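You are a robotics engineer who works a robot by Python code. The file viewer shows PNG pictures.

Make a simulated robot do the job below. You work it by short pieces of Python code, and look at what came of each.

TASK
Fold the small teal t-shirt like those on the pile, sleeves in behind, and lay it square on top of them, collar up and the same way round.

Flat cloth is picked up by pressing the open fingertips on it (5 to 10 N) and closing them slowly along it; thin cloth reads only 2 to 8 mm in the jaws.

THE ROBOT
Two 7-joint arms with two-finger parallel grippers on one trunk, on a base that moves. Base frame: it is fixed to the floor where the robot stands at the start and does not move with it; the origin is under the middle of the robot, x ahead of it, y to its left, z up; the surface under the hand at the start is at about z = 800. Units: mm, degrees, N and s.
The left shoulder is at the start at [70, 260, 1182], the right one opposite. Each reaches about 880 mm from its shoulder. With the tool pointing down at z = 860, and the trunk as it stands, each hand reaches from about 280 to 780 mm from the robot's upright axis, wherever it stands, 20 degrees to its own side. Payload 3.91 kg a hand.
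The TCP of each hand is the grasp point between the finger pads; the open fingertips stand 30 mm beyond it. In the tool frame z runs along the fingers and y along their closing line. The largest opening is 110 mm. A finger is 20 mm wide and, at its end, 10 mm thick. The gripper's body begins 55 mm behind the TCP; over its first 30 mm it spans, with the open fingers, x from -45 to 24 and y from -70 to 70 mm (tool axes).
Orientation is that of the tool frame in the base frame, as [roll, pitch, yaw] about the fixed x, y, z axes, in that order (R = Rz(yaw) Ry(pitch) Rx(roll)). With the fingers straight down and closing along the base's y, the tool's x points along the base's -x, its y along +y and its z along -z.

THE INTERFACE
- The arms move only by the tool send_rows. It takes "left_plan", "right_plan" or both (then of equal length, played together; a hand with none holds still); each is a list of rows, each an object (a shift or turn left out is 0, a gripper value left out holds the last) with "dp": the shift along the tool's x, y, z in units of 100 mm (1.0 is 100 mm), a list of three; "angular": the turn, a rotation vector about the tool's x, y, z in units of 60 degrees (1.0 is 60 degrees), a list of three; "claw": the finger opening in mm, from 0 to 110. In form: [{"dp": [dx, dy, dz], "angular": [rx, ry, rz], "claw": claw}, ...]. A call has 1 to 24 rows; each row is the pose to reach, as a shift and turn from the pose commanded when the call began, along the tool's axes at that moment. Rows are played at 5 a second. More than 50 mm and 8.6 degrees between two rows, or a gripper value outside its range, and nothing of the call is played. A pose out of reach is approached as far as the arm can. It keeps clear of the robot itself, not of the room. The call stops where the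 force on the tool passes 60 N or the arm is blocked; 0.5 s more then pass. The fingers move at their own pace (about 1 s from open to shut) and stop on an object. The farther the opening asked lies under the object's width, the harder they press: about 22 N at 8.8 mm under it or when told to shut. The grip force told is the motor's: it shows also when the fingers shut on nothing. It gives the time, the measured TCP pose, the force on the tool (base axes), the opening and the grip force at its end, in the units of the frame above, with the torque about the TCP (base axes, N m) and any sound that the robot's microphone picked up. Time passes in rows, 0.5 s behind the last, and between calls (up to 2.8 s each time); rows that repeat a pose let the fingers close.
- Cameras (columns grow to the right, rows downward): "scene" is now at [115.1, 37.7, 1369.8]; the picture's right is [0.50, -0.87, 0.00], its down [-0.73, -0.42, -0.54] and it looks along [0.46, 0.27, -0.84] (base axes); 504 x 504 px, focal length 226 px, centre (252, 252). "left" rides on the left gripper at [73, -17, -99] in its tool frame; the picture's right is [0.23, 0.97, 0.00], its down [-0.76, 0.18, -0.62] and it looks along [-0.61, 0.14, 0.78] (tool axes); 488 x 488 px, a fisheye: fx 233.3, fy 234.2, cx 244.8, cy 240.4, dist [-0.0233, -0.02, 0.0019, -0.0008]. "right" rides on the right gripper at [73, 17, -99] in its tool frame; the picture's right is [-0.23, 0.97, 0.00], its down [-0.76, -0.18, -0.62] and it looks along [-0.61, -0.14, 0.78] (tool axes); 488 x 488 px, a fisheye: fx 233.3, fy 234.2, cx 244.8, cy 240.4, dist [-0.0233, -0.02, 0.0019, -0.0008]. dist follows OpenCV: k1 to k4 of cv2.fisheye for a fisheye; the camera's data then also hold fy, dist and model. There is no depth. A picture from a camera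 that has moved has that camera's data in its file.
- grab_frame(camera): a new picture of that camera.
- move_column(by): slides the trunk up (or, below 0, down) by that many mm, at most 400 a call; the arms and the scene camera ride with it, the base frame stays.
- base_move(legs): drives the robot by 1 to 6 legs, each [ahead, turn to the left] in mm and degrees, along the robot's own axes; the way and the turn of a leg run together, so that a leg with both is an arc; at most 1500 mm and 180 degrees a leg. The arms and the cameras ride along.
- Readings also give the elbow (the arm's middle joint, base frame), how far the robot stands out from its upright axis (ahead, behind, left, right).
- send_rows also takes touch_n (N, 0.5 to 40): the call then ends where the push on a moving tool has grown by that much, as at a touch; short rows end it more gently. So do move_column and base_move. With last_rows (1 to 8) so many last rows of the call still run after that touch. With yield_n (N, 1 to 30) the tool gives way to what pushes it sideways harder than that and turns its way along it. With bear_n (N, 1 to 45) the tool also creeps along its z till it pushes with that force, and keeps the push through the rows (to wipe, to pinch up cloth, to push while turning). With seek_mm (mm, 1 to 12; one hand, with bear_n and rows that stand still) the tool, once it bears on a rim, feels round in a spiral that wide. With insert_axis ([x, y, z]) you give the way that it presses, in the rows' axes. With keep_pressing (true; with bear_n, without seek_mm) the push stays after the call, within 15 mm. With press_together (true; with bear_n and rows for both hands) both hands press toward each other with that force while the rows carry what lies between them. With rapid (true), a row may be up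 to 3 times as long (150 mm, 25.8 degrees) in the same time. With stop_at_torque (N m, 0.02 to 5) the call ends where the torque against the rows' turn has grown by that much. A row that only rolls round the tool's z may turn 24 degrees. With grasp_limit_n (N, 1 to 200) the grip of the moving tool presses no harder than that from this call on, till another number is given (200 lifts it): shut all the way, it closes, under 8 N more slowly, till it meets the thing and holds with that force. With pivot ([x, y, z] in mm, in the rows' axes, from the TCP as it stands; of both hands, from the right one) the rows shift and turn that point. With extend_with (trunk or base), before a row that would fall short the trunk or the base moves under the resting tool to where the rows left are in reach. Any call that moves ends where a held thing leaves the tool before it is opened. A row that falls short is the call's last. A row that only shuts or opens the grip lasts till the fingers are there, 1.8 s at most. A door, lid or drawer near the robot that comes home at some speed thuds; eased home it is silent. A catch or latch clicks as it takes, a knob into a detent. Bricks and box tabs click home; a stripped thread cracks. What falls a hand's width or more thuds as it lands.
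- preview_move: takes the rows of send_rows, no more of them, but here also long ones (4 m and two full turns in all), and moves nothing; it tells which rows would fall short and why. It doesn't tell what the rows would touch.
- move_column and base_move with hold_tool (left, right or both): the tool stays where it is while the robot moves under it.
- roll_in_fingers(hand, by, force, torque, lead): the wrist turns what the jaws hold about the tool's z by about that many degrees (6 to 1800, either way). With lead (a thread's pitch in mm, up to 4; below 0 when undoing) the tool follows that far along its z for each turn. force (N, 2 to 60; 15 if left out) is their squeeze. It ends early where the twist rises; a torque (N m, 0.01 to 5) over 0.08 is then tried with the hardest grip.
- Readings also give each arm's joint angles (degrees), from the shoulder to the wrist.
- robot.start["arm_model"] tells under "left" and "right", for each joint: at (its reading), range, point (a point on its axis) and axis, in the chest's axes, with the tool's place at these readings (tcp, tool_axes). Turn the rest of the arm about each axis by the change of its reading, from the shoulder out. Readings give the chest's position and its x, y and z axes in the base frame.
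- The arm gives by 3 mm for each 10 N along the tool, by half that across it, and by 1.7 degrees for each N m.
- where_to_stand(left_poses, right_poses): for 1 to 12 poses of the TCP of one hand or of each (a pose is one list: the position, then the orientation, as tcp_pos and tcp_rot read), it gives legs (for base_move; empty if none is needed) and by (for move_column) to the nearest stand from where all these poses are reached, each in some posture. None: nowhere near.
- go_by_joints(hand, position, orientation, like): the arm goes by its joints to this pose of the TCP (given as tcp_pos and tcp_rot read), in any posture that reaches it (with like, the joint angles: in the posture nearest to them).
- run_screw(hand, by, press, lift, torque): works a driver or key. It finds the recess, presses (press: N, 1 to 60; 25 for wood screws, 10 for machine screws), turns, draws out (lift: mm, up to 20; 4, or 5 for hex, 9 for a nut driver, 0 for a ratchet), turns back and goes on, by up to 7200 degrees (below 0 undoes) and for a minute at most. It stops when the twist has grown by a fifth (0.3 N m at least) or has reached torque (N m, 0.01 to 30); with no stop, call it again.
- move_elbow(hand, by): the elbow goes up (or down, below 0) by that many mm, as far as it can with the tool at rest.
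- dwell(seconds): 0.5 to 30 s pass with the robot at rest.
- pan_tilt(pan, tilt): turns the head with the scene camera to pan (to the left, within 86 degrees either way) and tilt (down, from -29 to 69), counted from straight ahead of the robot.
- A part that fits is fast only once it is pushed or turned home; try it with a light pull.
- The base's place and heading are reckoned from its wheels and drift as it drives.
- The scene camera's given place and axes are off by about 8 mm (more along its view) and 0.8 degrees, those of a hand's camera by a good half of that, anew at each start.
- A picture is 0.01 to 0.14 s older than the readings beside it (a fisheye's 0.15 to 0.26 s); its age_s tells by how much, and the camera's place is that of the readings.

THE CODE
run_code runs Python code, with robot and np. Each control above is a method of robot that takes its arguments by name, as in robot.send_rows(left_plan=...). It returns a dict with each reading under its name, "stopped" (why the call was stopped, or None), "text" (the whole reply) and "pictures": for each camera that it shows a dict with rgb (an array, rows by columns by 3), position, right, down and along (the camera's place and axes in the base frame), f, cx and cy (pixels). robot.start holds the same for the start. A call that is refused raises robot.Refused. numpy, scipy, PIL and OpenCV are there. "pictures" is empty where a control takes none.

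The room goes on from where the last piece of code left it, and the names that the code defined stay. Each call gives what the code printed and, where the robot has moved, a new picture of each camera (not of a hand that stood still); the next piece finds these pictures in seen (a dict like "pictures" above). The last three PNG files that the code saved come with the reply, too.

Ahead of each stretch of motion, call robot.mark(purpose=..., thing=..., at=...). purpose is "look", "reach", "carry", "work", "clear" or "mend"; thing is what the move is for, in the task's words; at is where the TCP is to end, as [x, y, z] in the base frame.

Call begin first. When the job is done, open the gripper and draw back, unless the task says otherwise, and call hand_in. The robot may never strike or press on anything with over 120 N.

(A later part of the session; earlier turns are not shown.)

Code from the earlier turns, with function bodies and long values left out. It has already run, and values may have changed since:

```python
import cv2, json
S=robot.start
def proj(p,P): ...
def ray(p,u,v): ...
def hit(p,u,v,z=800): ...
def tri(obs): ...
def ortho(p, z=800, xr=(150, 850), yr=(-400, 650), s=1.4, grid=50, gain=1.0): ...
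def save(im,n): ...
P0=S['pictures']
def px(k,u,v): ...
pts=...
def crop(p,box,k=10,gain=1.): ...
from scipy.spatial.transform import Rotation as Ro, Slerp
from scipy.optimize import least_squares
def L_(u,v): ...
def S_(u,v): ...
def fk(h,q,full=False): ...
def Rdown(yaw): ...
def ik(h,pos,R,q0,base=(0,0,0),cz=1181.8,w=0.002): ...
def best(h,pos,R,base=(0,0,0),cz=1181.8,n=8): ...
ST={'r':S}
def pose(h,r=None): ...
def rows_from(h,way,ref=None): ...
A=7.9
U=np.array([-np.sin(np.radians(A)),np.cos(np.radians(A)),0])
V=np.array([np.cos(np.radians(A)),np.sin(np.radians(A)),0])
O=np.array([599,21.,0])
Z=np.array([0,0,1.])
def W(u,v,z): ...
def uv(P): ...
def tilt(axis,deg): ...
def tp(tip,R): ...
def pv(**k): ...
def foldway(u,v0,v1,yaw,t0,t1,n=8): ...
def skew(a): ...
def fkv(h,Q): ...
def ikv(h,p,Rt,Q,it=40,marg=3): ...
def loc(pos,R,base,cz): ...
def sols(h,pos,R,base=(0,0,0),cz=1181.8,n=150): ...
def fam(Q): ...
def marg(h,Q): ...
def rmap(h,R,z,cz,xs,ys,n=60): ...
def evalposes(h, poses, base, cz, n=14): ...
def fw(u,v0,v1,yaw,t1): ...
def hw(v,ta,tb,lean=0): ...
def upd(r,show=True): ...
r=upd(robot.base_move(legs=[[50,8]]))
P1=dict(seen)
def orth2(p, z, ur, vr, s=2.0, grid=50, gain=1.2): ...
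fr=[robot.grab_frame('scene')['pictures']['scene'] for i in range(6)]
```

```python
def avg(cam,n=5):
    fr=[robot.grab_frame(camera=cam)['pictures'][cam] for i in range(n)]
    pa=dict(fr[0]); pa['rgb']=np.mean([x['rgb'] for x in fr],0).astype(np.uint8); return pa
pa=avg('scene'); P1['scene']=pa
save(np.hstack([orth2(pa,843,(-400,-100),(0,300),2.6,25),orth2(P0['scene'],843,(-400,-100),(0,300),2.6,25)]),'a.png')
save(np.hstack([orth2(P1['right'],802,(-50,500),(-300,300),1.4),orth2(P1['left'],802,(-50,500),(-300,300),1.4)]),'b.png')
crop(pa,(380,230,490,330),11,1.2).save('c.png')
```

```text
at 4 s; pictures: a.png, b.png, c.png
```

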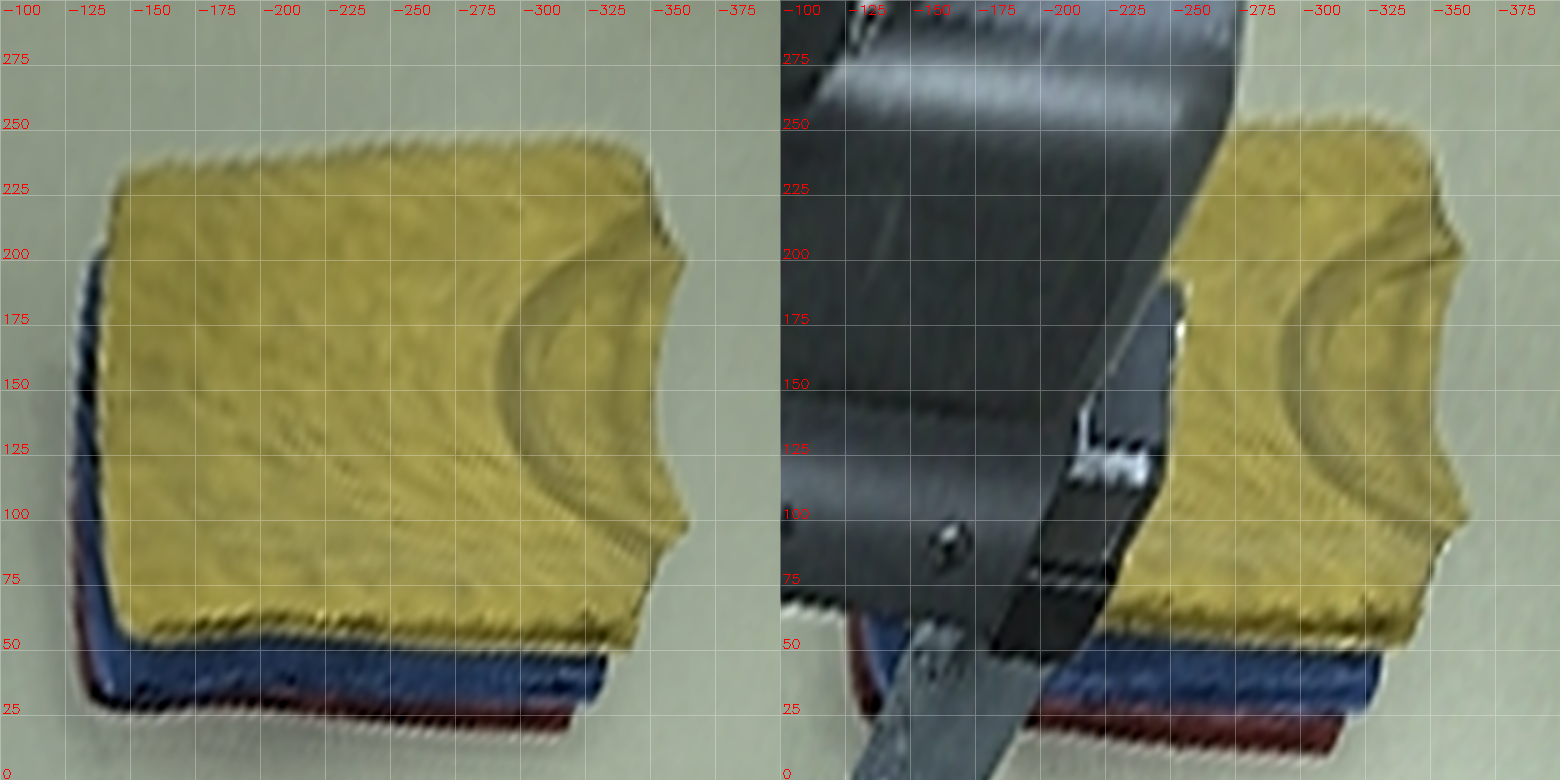

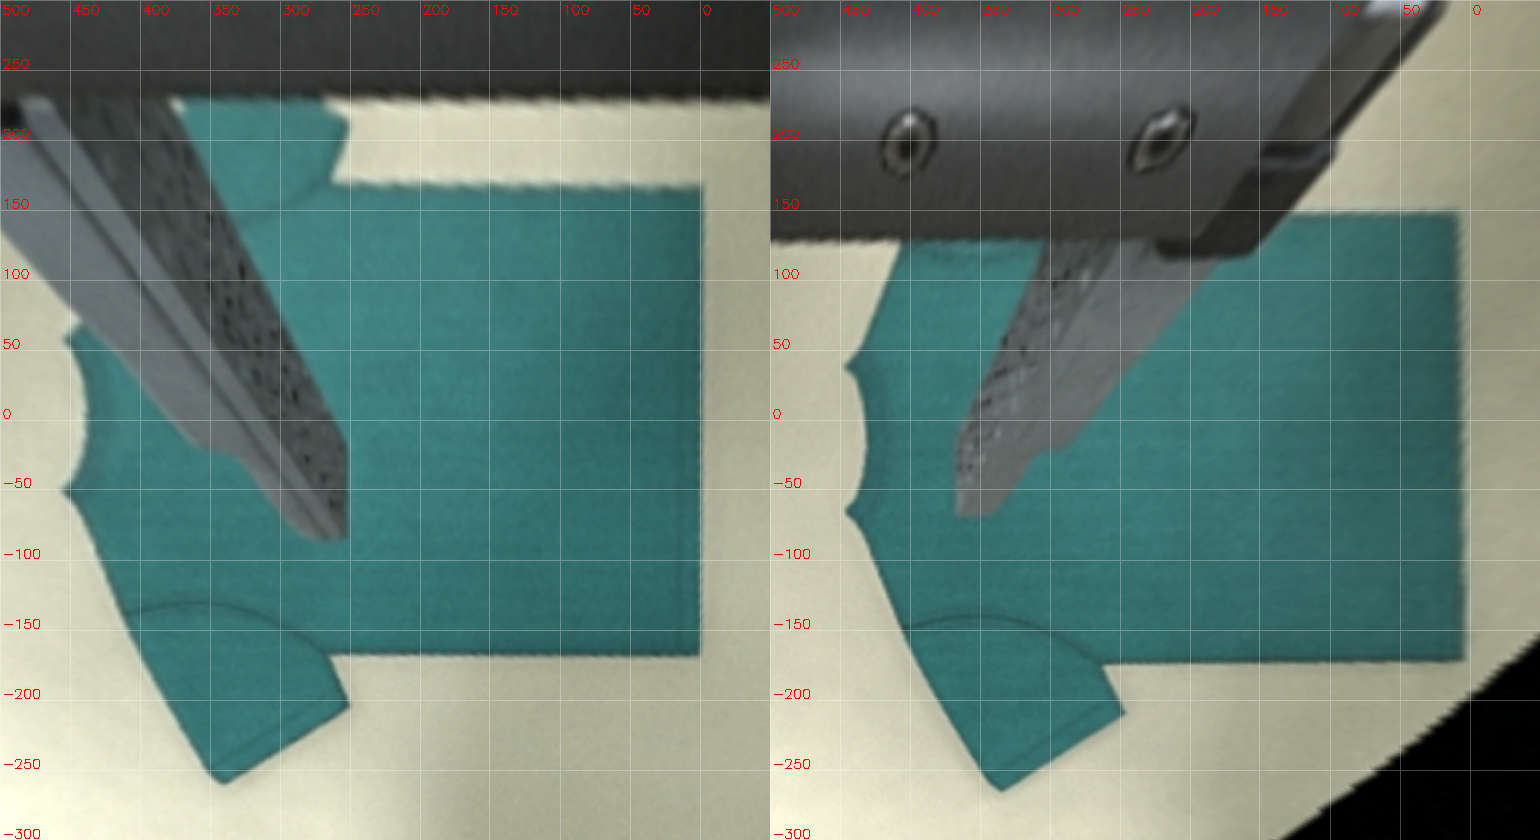

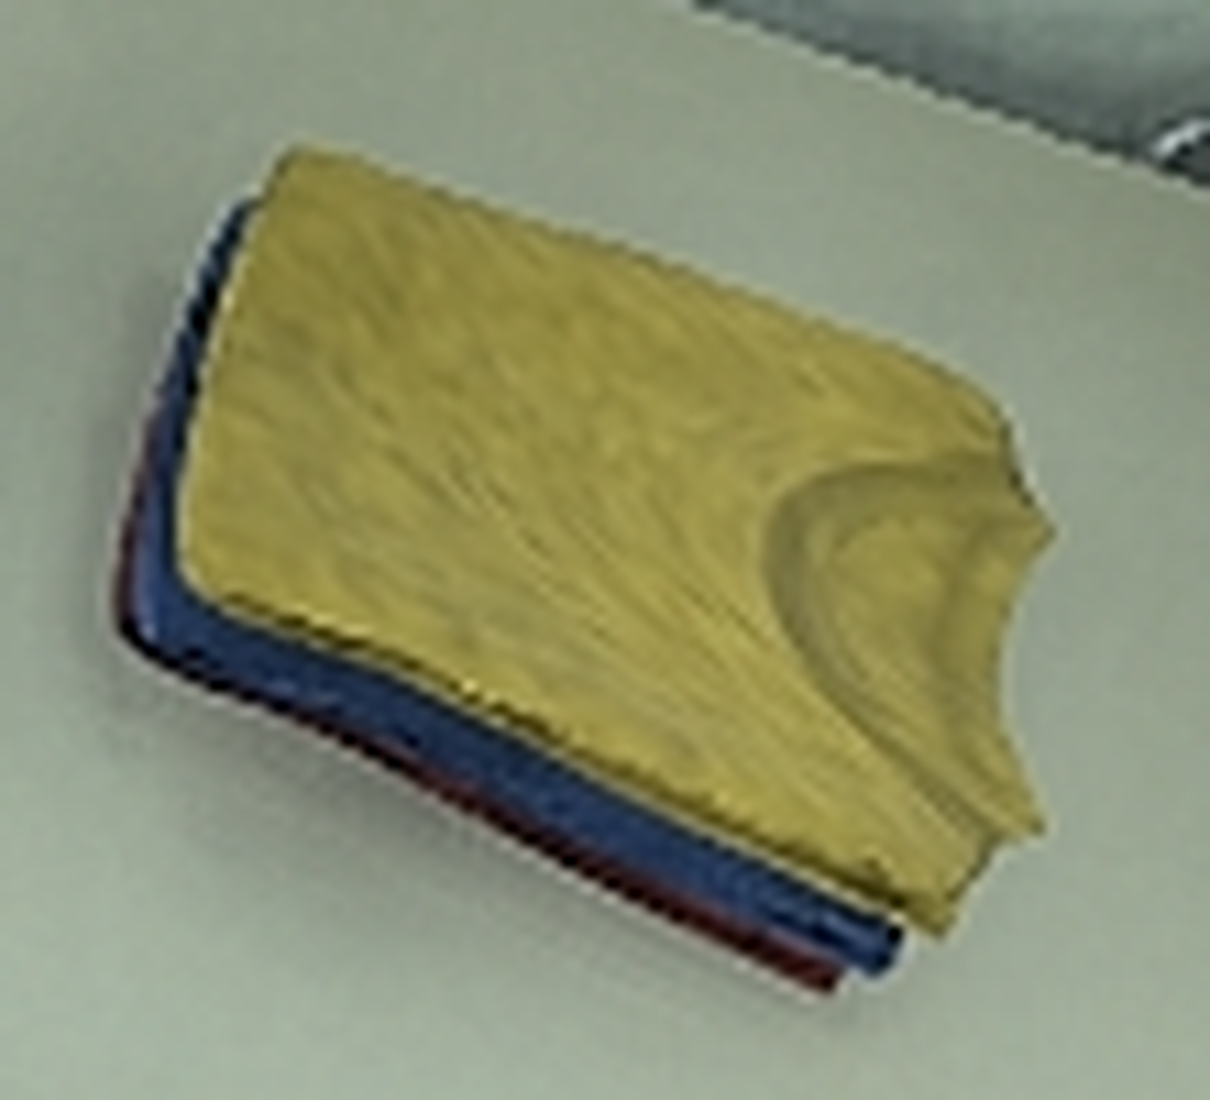

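```python
def base_now():
    r=ST['r']; c=r['chest position']; ax=np.array(r['chest axes'])
    return (c[0],c[1],np.degrees(np.arctan2(ax[0][1],ax[0][0]))),c[2]
def sm(s): return s*s*(3-2*s)
def line(a,b,n,c0=None,c1=None,ease=True,bulge=None):
    (p0,R0),(p1,R1)=a,b; sl=Slerp([0,1],Ro.from_matrix([R0,R1])); out=[]
    for s in np.linspace(0,1,n+1)[1:]:
        t=(0.5*s+0.5*sm(s)) if ease else s
        p=p0+(p1-p0)*t
        if bulge is not None: p=p+np.array(bulge)*4*t*(1-t)
        out.append((p,sl(t).as_matrix(),None if c1 is None else c0+(c1-c0)*min(1,s*1.3)))
    return out
def send(left=None,right=None,ref={},**kw):
    k={}
    if left is not None: k['left_plan']=rows_from('left',left,ref.get('left'))
    if right is not None: k['right_plan']=rows_from('right',right,ref.get('right'))
    return upd(robot.send_rows(**k,**kw))
R98=Rdown(90+A)
b,cz=base_now()
pL=W(337,-228,960)
m,q=evalposes('left',[(pL,R98)],b,cz,60); print(m,q.round(0))
robot.mark(purpose='reach',thing='near sleeve of the teal t-shirt',at=W(337,-228,833).round().tolist())
r=upd(robot.go_by_joints(hand='left',position=pL.tolist(),orientation=[180,0,90+A],like=q[0].tolist()))
```

```text
[2.85528643] [[ 106.   32. -144.  141.  -48.  -23.   93.]]
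stopped: None | t 9.2 | base [49.1, 2.3, 8.2] | chest z 1310.8
  left [326.5, 324.1, 960.0] [179.8, 0.2, 98.0] F [0.0, 0.2, 0.0] open 110.1 grip 0.0 q [100.2, 37.6, -133.6, 141.8, -58.4, -22.8, 94.6]
  right [357.8, 75.7, 1143.0] [179.9, 0.0, -172.2] F [0.0, -0.1, 0.1] open 110.1 grip 0.2 q [115.1, -6.6, -92.4, 123.2, -71.3, 17.7, -137.6]
at 9 s; pictures: scene, left
```

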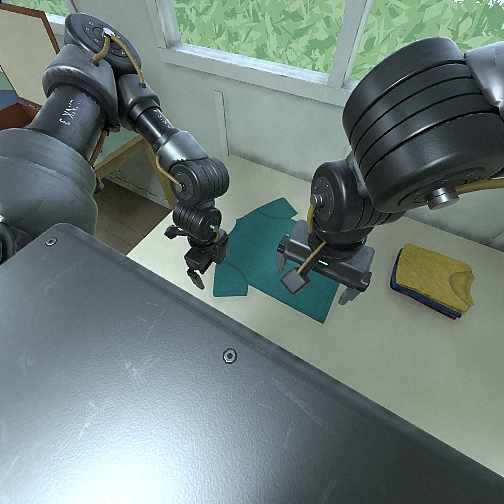

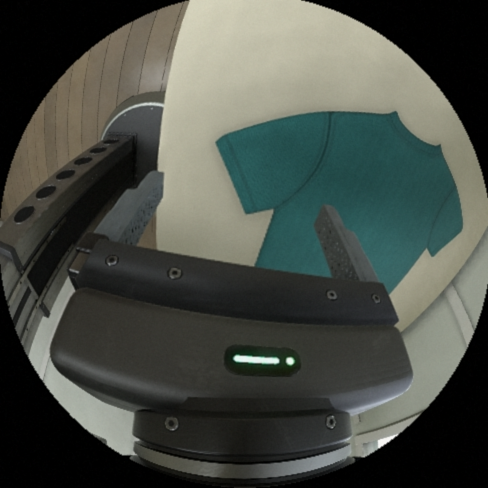

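```python
P2=dict(seen)
n=14
wl=line(pose('left'),(W(337,-228,858),R98),n,110,30)
wr=line(pose('right'),(W(14,-145,858),R98),n,110,30,bulge=[0,0,30])
pv(left=wl,right=wr)
robot.mark(purpose='reach',thing='near sleeve and hem corner of the teal t-shirt',at=W(14,-145,833).round().tolist())
r=send(wl,wr)
P3={k:avg(k,3) for k in ('left','right')}
save(np.hstack([orth2(P3['left'],802,(250,450),(-320,-120),3.8,25),orth2(P3['right'],802,(-80,120),(-240,-40),3.8,25)]),'a.png')
save(np.hstack([np.array(crop(P3[k],(120,100,370,300),3,1.3)) for k in ('left','right')]),'b.png')
```

```text
every row is in reach
stopped: None | t 12.4 | base [49.1, 2.3, 8.2] | chest z 1310.7
  left [326.6, 323.4, 857.9] [-179.7, -0.2, 98.0] F [0.0, 0.1, 0.0] open 29.8 grip 0.1 q [78.5, 40.3, -125.2, 127.3, -59.1, -31.5, 80.9]
  right [452.8, 14.7, 858.0] [-179.8, -0.1, 98.1] F [-0.1, -0.3, -0.2] open 29.8 grip 0.0 q [80.5, 2.4, -118.6, 100.1, -62.8, -14.1, -83.4]
at 12 s; pictures: scene, right, left, a.png, b.png
```

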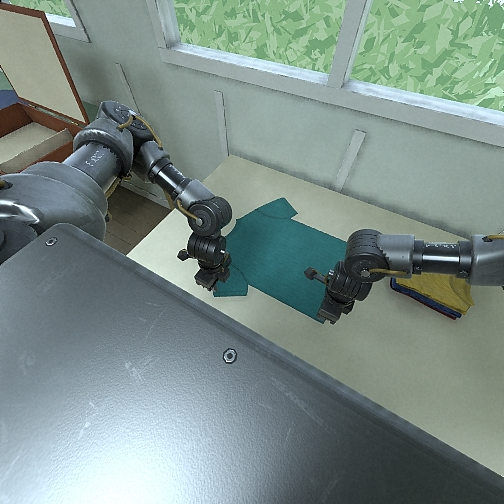

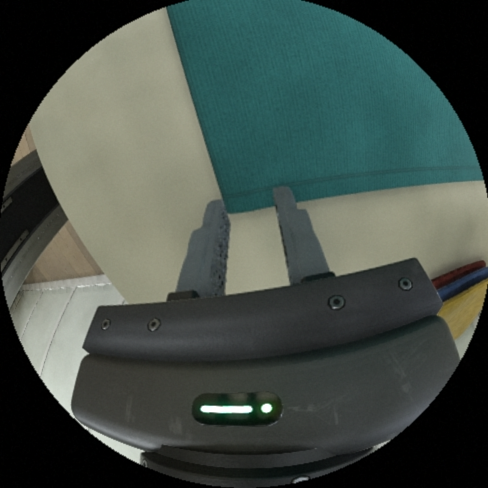

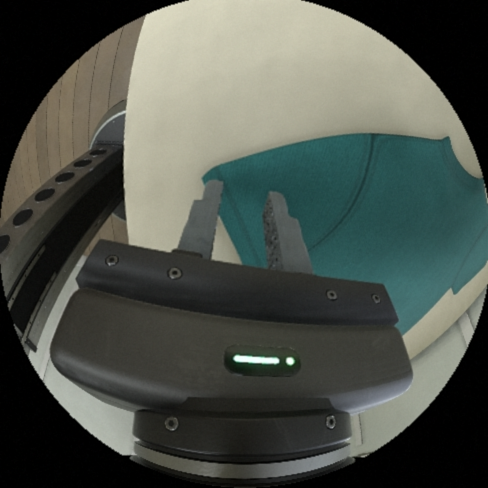

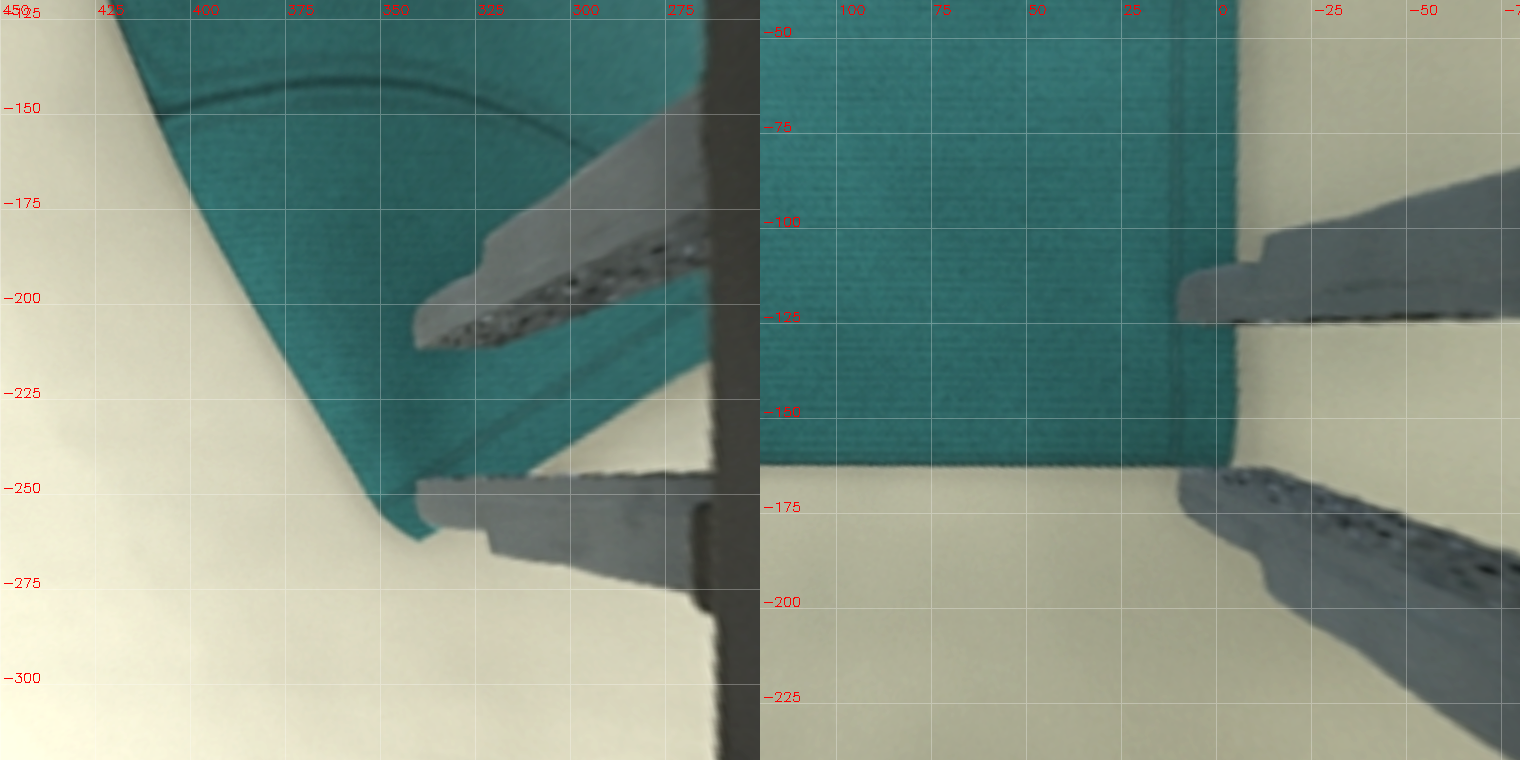

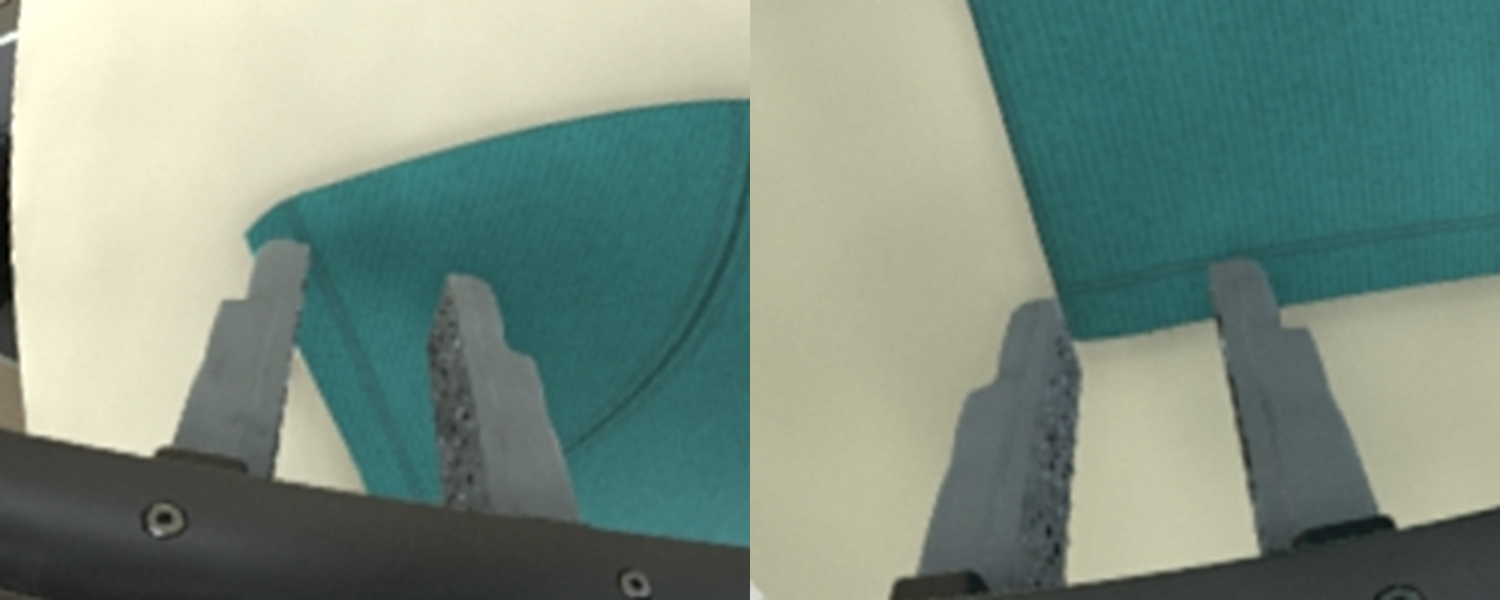

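```python
def o2px(p,u,v,z=802): return proj(p,W(u,v,z))
OBS=[]  # (cam, pic, name, pixel)
for n_,o in pts.items():
    if n_=='tab_fl': continue
    for a in o:
        p,u_,v_=px(*a); OBS.append((a[0],p,n_,np.array([u_,v_])))
OBS.append(('right',P0['right'],'hem_far',np.array(px('right',879,871)[1:])))
for n_,(c,r_) in dict(hem_near=(700,655),hem_far=(703,186),armpit_near=(329,654),sl_near_low=(349,706),sl_near_top=(224,784),neck_near=(62,491),neck_far=(64,339),armpit_far=(331,181),sl_far_low=(349,121),seam_near=(123,614)).items():
    OBS.append(('right',P1['right'],n_,o2px(P1['right'],500-c/1.4,300-r_/1.4)))
for n_,(c,r_) in dict(hem_near=(1464,660),hem_far=(1459,211),armpit_near=(1101,665),sl_near_low=(1126,713),sl_near_top=(1001,791),neck_near=(845,511),neck_far=(845,367),seam_near=(903,629)).items():
    OBS.append(('left',P1['left'],n_,o2px(P1['left'],500-(c-770)/1.4,300-r_/1.4)))
for n_,(c,r_) in dict(sl_near_top=(419,541),seam_near=(157,119)).items(): OBS.append(('left',P3['left'],n_,o2px(P3['left'],450-c/3.8,-120-r_/3.8)))
OBS.append(('right',P3['right'],'hem_near',o2px(P3['right'],120-(1232-760)/3.8,-40-466/3.8)))
for n_,(u_,v_) in dict(sl_far_top=(782,485),sl_far_low=(831,525),armpit_far=(812,543)).items(): OBS.append(('scene',P0['scene'],n_,np.array(px('scene',u_,v_)[1:])))
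for n_,q_ in dict(sl_near_top=(215.3,142),sl_near_low=(245.5,213.3),armpit_near=(274,208.5),neck_near=(396.5,111),neck_far=(440,144)).items(): OBS.append(('left',P2['left'],n_,np.array(q_)))
FT=[]
for h,items in {'left':[((309,243),-1),((447,274),1)],'right':[((1056-750,299),-1),((1209-750,262),1)]}.items():
    p_,R_=pose(h)
    for (c,r_),sg in items: FT.append((h,P3[h],p_,R_,sg*29.8/2,np.array([120+c/3-.5,100+r_/3-.5])))
for h,items in {'left':[((503,529),-1),((997,629),1)],'right':[((507,654),-1),((1035,548),1)]}.items():
    p_,R_=pose(h,S)
    for (c,r_),sg in items: FT.append((h,P0[h],p_,R_,sg*110.1/2,np.array(px(h,c,r_)[1:])))
def corr(p,c):
    q=dict(p); M=np.array([p['right'],p['down'],p['along']]).T
    q['position']=p['position']+M@c[:3]; M2=M@Ro.from_rotvec(np.radians(c[3:6])).as_matrix()
    q['right'],q['down'],q['along']=M2.T; return q
names=sorted({o[2] for o in OBS}); cams=['scene','left','right']
x0=np.r_[np.zeros(18),802,10,np.concatenate([hit(*[(o[1],*o[3]) for o in OBS if o[2]==n_][0],802)[:2] for n_ in names])]
def res(x):
    C={c:x[6*i:6*i+6] for i,c in enumerate(cams)}; out=[]
    for c,p,n_,q in OBS:
        j=names.index(n_); out+=list((proj(corr(p,C[c]),[x[20+2*j],x[21+2*j],x[18]])-q)/.8)
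    for c,p,p_,R_,y,q in FT: out+=list((proj(corr(p,C[c]),p_+R_@[x[19],y,30])-q)/1.)
    out+=list(x[:3]/6)+list(x[3:6]/.6)+list(x[6:9]/3.5)+list(x[9:12]/.4)+list(x[12:15]/3.5)+list(x[15:18]/.4)+[(x[18]-802)/6,(x[19]-9.5)/1]
    return np.array(out)
sol=least_squares(res,x0,loss='soft_l1'); x=sol.x
CAL={c:x[6*i:6*i+6] for i,c in enumerate(cams)}
print({k:v.round(2) for k,v in CAL.items()},'z',x[18].round(1),x[19].round(1),'rms',np.sqrt(np.mean(res(x)**2)))
for j,n_ in enumerate(names): print(n_,uv(x[20+2*j:22+2*j]).round(1))
print(res(x)[2*len(OBS):2*len(OBS)+16].round(1))
```

```text
{'scene': array([ 1.36,  4.54, -1.74, -0.08,  0.11, -0.  ]), 'left': array([ 1.93,  5.34, -3.93, -0.43, -0.15,  0.18]), 'right': array([-3.67, -1.04,  4.24,  0.12,  0.02, -0.47])} z 798.8 9.7 rms 0.6986597913697183
armpit_far [259.5 165.9]
armpit_near [ 260.6 -169.2]
hem_far [ -3.4 163.4]
hem_near [  -4.2 -166.6]
neck_far [447.5  51.7]
neck_near [448.4 -54.5]
seam_near [ 405.7 -142.8]
sl_far_low [247.4 207.9]
sl_far_top [333.6 258.2]
sl_near_low [ 245.1 -204.6]
sl_near_top [ 334.2 -261.2]
[ 1.4  0.8  0.7 -0.2 -0.3 -0.2 -2.5  2.5 -1.7 -0.3 -1.6 -0.4  0.7 -0.8
  1.3 -0. ]
at 12 s; pictures: none, as the robot has not moved
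```

```python
def C(k,p): return corr(p,CAL[k])
def desc(h,u,v,R,z1,z2,n1=2,n2=4):
    p0,R0=pose(h); w=line((p0,R0),(W(u,v,z1),R),n1,ease=False)
    return w+[(W(u,v,z1+(z2-z1)*(i+1)/n2),R,None) for i in range(n2)]
r=send(desc('left',331,-228,R98,840,824),desc('right',9,-143,R98,840,824),touch_n=3)
print(r['text'][:300])
```

```text
stopped: stopped in row 6 (left hand): the force on the tool changed by as much as was asked; the commanded pose now lies on the row's line, as far along as the tool got | t 14.4 | base [49.1, 2.3, 8.2] | chest z 1310.6
  left [327.9, 317.4, 832.8] [179.7, 0.0, 97.5] F [-0.2, -0.1, 2.1] open 29.8 grip 0.1 q [74.6, 39.3, -124.7, 123.4, -56.5, -33.7, 77.2]
  right [456.7, 10.2, 833.3] [179.9, 0.3, 97.6] F [0.5, -0.6, 1.2] open 29.8 grip 0.0 q [77.9, 2.4, -120.2, 96.6, -61.1, -15.5, -86.1]
t: 14.4
left_tcp_pos: [327.9, 317.4, 832.8]
left_tcp_rot: [179.7, 0.0, 97.5]
left_wrist_force: [-0.2, -0.1, 2.1]
left_moment: [0.03, 0.02, 0.0]
left_opening: 29.8
left_grip_force: 0.1
left_joint angles: [74.6, 39.3, -124.7, 123.4, -56.5, -33.7, 77.2]
left_elbow: [341.0, 529.0, 1211.0]
right_tcp_pos:
at 14 s; pictures: scene, right, left
```

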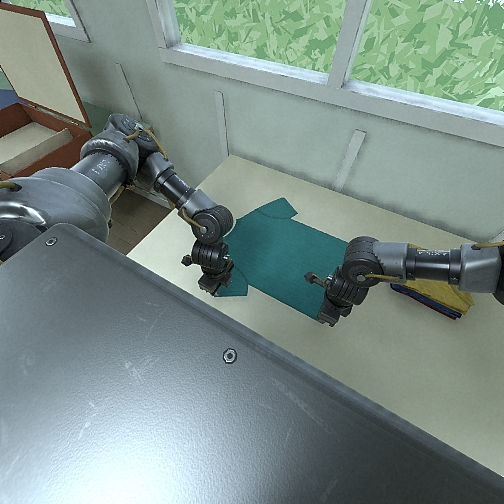

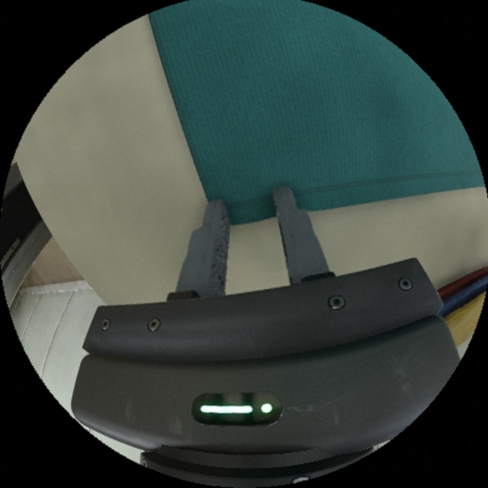

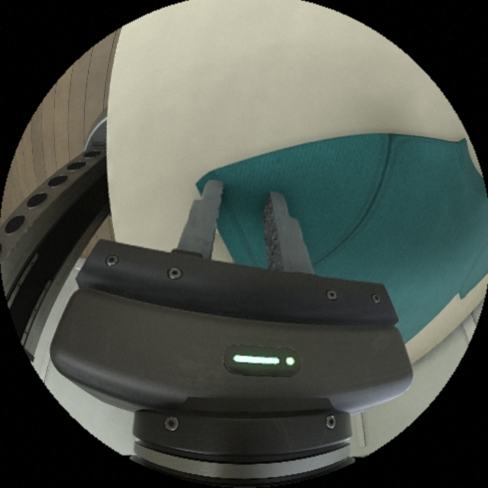

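```python
def pinchway(h,w0,dirn,steps,pre=3,post=2,wend=4):
    p,R=pose(h); out=[(p,R,w0)]*pre
    for w in steps: out.append((p+np.array(dirn)*(w0-max(w,wend))/2,R,w))
    return out+[out[-1]]*post
robot.mark(purpose='work',thing='pinch the near sleeve and hem corner of the teal t-shirt',at=W(9,-130,833).round().tolist())
st=[26,22,18,14,9,4,0]
r=send(pinchway('left',30,V,st),pinchway('right',30,V,st),bear_n=7)
print(r['text'][:200])
def handcrops(name='b.png',box=(120,100,370,300),k=3):
    save(np.hstack([np.array(crop(robot.grab_frame(camera=c)['pictures'][c],box,k,1.4)) for c in ('left','right')]),name)
handcrops()
```

```text
stopped: None | t 21.8 | base [49.1, 2.3, 8.2] | chest z 1310.8
  left [339.7, 318.7, 832.4] [179.8, 0.0, 97.5] F [-1.7, 0.7, 7.0] open 1.9 grip 22.1 q [74.9, 39.1, -123.8, 121.3, -56.5, -31.6, 75.6]
  right [468.9, 12.7, 832.3] [179.4, 0.0, 97.6] F [-0.9, 0.1, 7.2] open 5.8 grip 2.6 q [77.9, 2.6, -120.1, 94.3, -60.2, -14.7, -88.5]
t: 21.8
left_tcp_pos: [339.7, 318.7, 832.4]
left_tcp_rot: [179.8, 0.0, 97.5]
left_wrist_force: [-1.7, 0.7, 7.0]
left_mean force: [-1.69, 0.76, 6.87]
left_moment: [0.0, 0.03, 0.0]
left_opening: 1.9
lef
at 22 s; pictures: scene, right, left, b.png
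```

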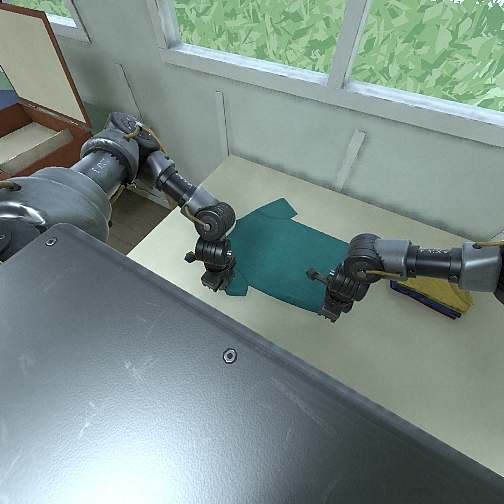

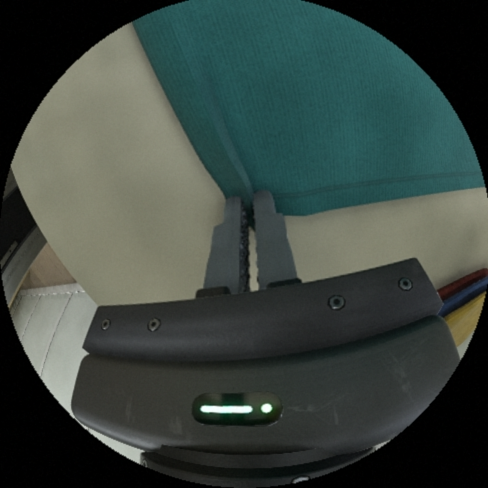

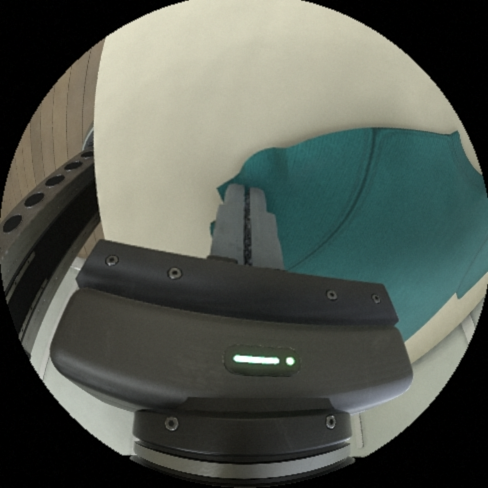

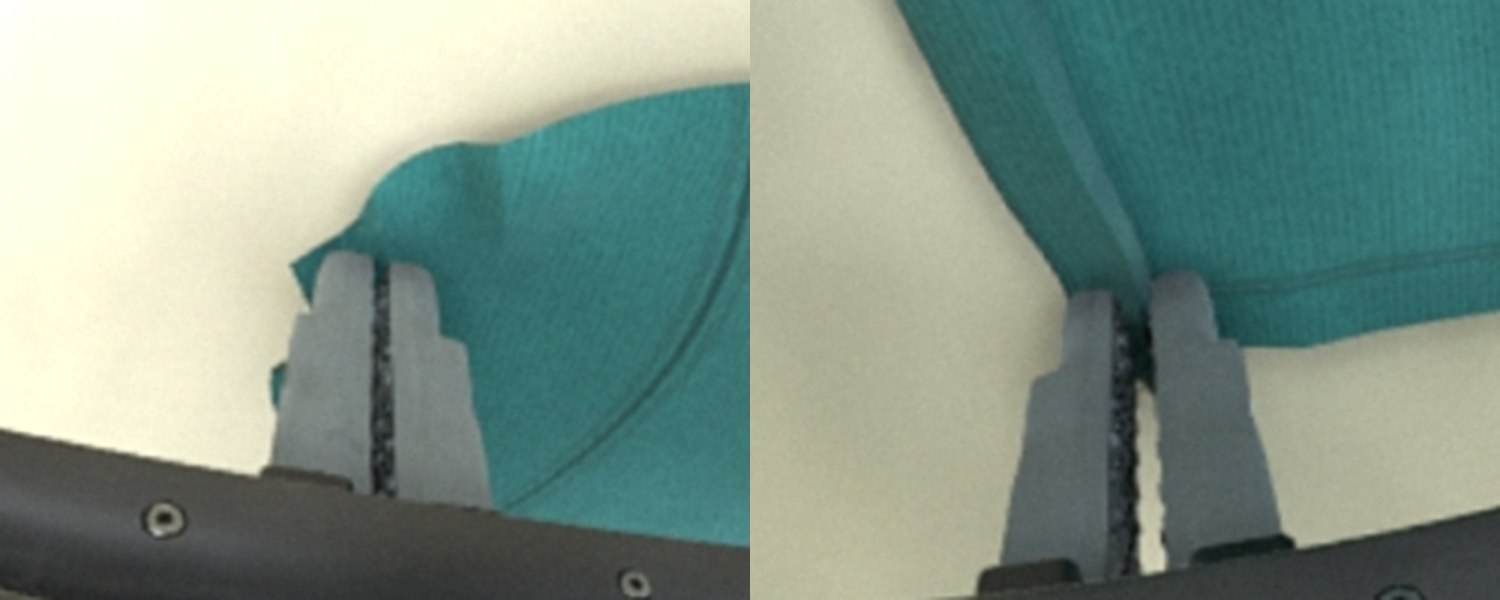

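```python
g_=robot.grab_frame(camera='left'); print(g_['text'])
pl,pr=avg('left',4),avg('right',4)
save(np.hstack([np.array(crop(pl,(200,130,310,240),7,1.7)),np.array(crop(pr,(195,140,305,250),7,1.9))]),'a.png')
save(np.hstack([orth2(C('left',pl),803,(250,450),(-300,-100),3.8,25,1.5),orth2(C('right',pr),803,(-80,120),(-240,-40),3.8,25,1.5)]),'b.png')
print(ST['r']['text'])
```

```text
taken
t: 21.8
left_tcp_pos: [339.7, 318.7, 832.4]
left_tcp_rot: [179.8, 0.0, 97.5]
left_wrist_force: [-1.7, 0.7, 7.0]
left_mean force: [-1.69, 0.76, 6.87]
left_moment: [0.0, 0.03, 0.0]
left_opening: 1.9
left_grip_force: 22.1
left_joint angles: [74.9, 39.1, -123.8, 121.3, -56.5, -31.6, 75.6]
left_elbow: [343.0, 528.0, 1214.0]
right_tcp_pos: [468.9, 12.7, 832.3]
right_tcp_rot: [179.4, 0.0, 97.6]
right_wrist_force: [-0.9, 0.1, 7.2]
right_mean force: [-0.98, 0.06, 7.23]
right_moment: [0.01, 0.02, -0.01]
right_opening: 5.8
right_grip_force: 2.6
right_joint angles: [77.9, 2.6, -120.1, 94.3, -60.2, -14.7, -88.5]
right_elbow: [517.0, -184.0, 1216.0]
left joints allow a turn about the tool's z of: [250.0, -100.0]
right joints allow a turn about the tool's z of: [270.0, -90.0]
trunk travel left (down, up): [-821.0, 119.0]
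robot x, y, heading: [49.1, 2.3, 8.2]
stands out: [500.0, 280.0, 560.0, 330.0]
chest position: [47.5, 3.1, 1310.8]
chest axes: [[0.9902, 0.1393, 0.0011], [-0.1393, 0.9902, 0.0], [-0.0011, -0.0001, 1.0]]
head pan, tilt: [30.0, 57.6]
at 22 s; pictures: a.png, b.png
```

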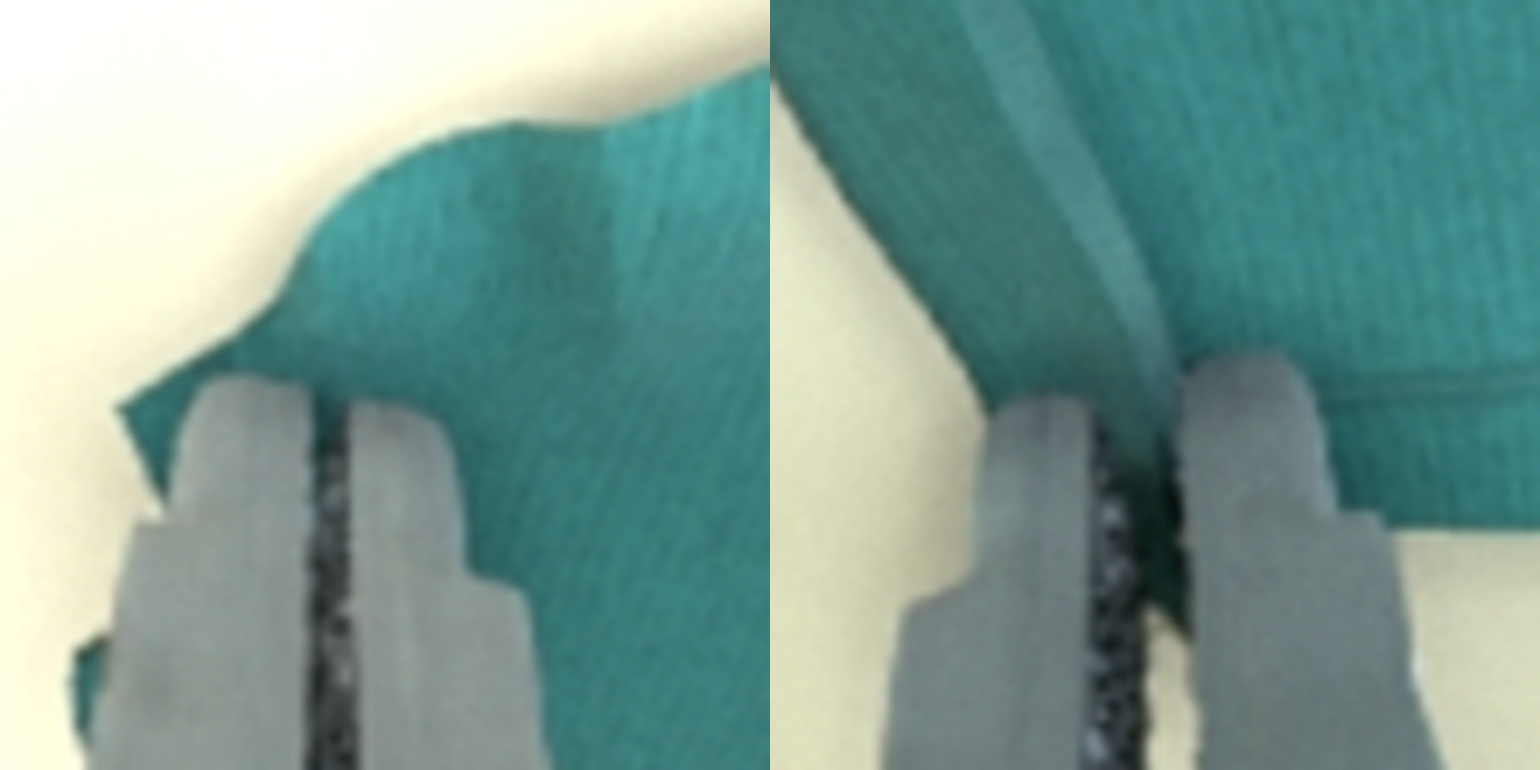

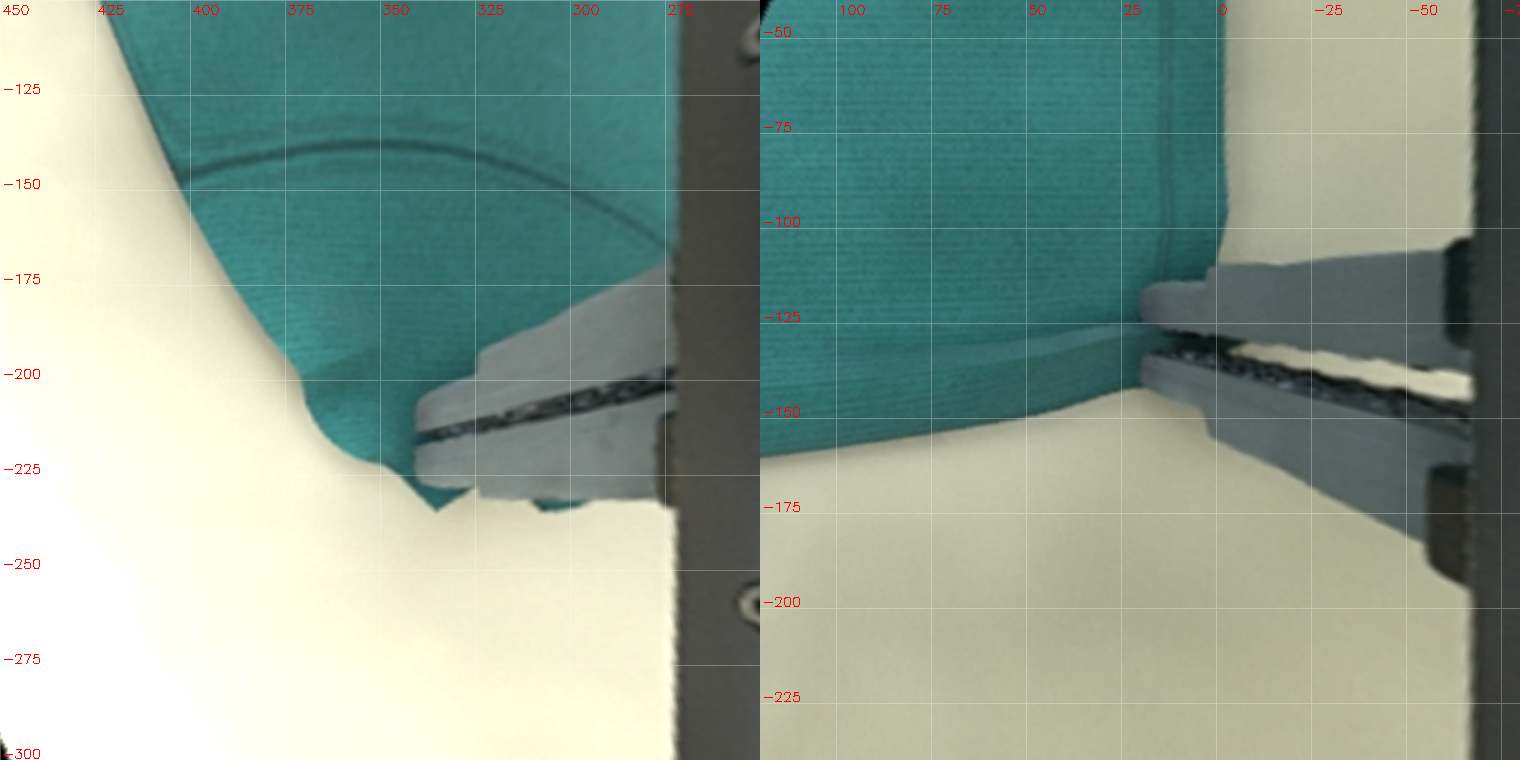

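```python
def arc(u,v0,vf,r,th,R0,tl,sg,zend=8,u1=None):
    # sg=+1: fold goes toward +v.  th in degrees
    out=[]
    for t in th:
        a=np.radians(t); s=t/180
        k=1-.10*np.sin(2*a)**2-.02*np.sin(a)**2
        rr=abs(v0-vf)+(r-abs(v0-vf))*min(1,t/60)
        R=tilt(U,sg*tl*sm(s))@R0
        uu=u if u1 is None else u+(u1-u)*s
        out.append((tp(W(uu,vf-sg*rr*k*np.cos(a),803+zend*s+rr*k*np.sin(a)),R),R,0))
    return out
vf=-95
(pl_,Rl_),(pr_,Rr_)=pose('left'),pose('right'); ul,vl=uv(pl_); ur,vr=uv(pr_); print(ul,vl,ur,vr)
th1=[4,12,22,33,44,55,66,78,90]
AL=lambda th:arc(ul,vl,vf,119,th,R98,14,1); AR=lambda th:arc(ur,vr,vf,35,th,R98,14,1)
pv(left=AL(th1+[110,130,150,165,180]),right=AR(th1+[110,130,150,165,180]))
robot.mark(purpose='work',thing='fold the near side and sleeve of the teal t-shirt in',at=AL([180])[0][0].round().tolist())
r=send([(pl_,Rl_,0)]*2+AL(th1),[(pr_,Rr_,0)]*2+AR(th1))
def scn(name='a.png',box=(150,160,390,360),k=5): crop(avg('scene',3),box,k,1.3).save(name)
scn()
```

```text
330.5140379934766 -215.9218624624349 9.660306894554818 -130.00607089941232
every row is in reach
stopped: None | t 24.6 | base [49.1, 2.3, 8.2] | chest z 1311.7
  left [464.6, 336.7, 951.5] [-173.2, 0.1, 98.2] F [-0.5, -0.1, -0.5] open 1.9 grip 21.5 q [93.5, 36.2, -117.1, 107.5, -67.5, 1.8, 69.8]
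  right [509.0, 17.6, 868.0] [-172.4, 0.0, 98.1] F [0.6, -0.2, -0.3] open 5.8 grip 2.9 q [82.1, 2.6, -117.3, 84.8, -62.8, 2.0, -97.3]
at 25 s; pictures: scene, right, left, a.png
```

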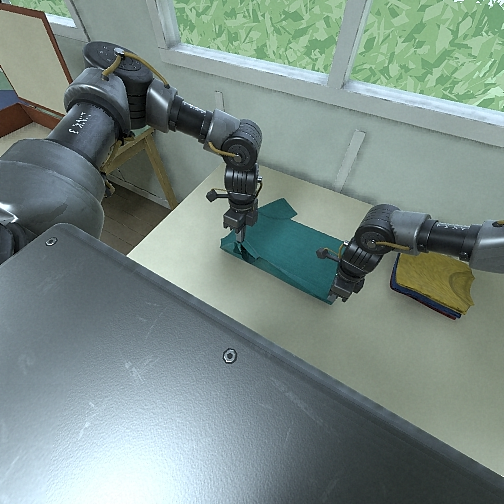

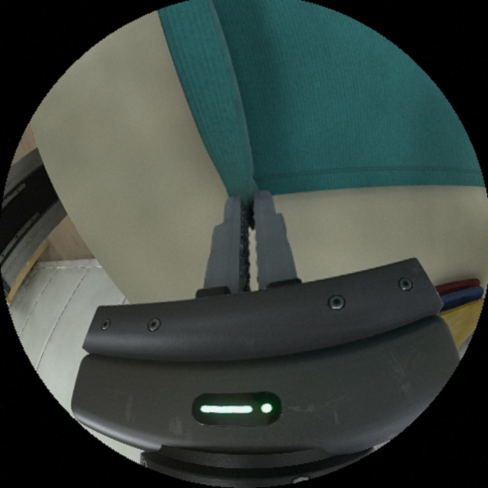

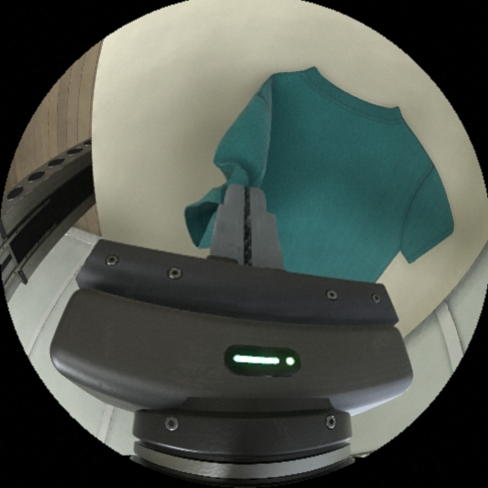

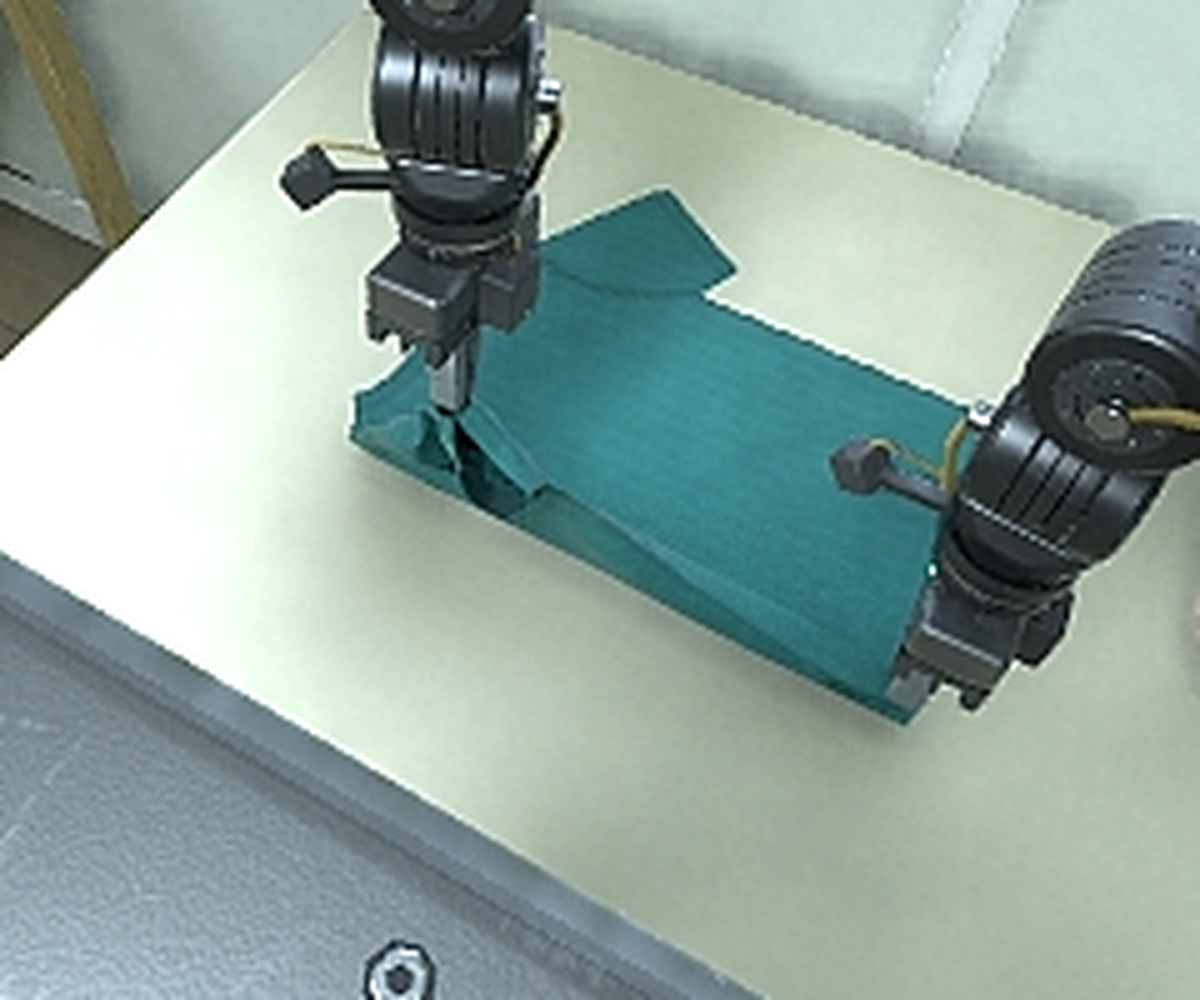

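```python
th2=[102,114,126,138,150,161,171,180]
wl=AL(th2); wr=[]
for t,(p,R,c) in zip(th2,AR(th2)):
    tip=p+30*R[:,2]; R2=tilt(U,7+(28-7)*(t-90)/90)@R98; wr.append((tp(tip+[0,0,2*(t-90)/90],R2),R2,0))
pv(left=wl,right=wr)
r=send(wl,wr)
scn(); handcrops()
save(orth2(C('scene',avg('scene',3)),805,(-50,500),(-200,300),2.4),'c.png')
```

```text
every row is in reach
stopped: None | t 27.3 | base [49.1, 2.3, 8.2] | chest z 1311.7
  left [584.0, 352.0, 839.4] [-166.0, 0.0, 97.9] F [0.0, -0.3, 0.1] open 1.9 grip 21.9 q [78.8, 11.9, -127.6, 44.8, -63.9, 27.4, 38.3]
  right [551.7, 24.3, 839.7] [-152.4, 0.2, 97.9] F [0.0, -0.4, 0.3] open 5.8 grip 3.0 q [75.4, -16.0, -140.1, 34.0, -65.7, 50.6, -124.1]
at 28 s; pictures: scene, right, left, a.png, b.png, c.png
```

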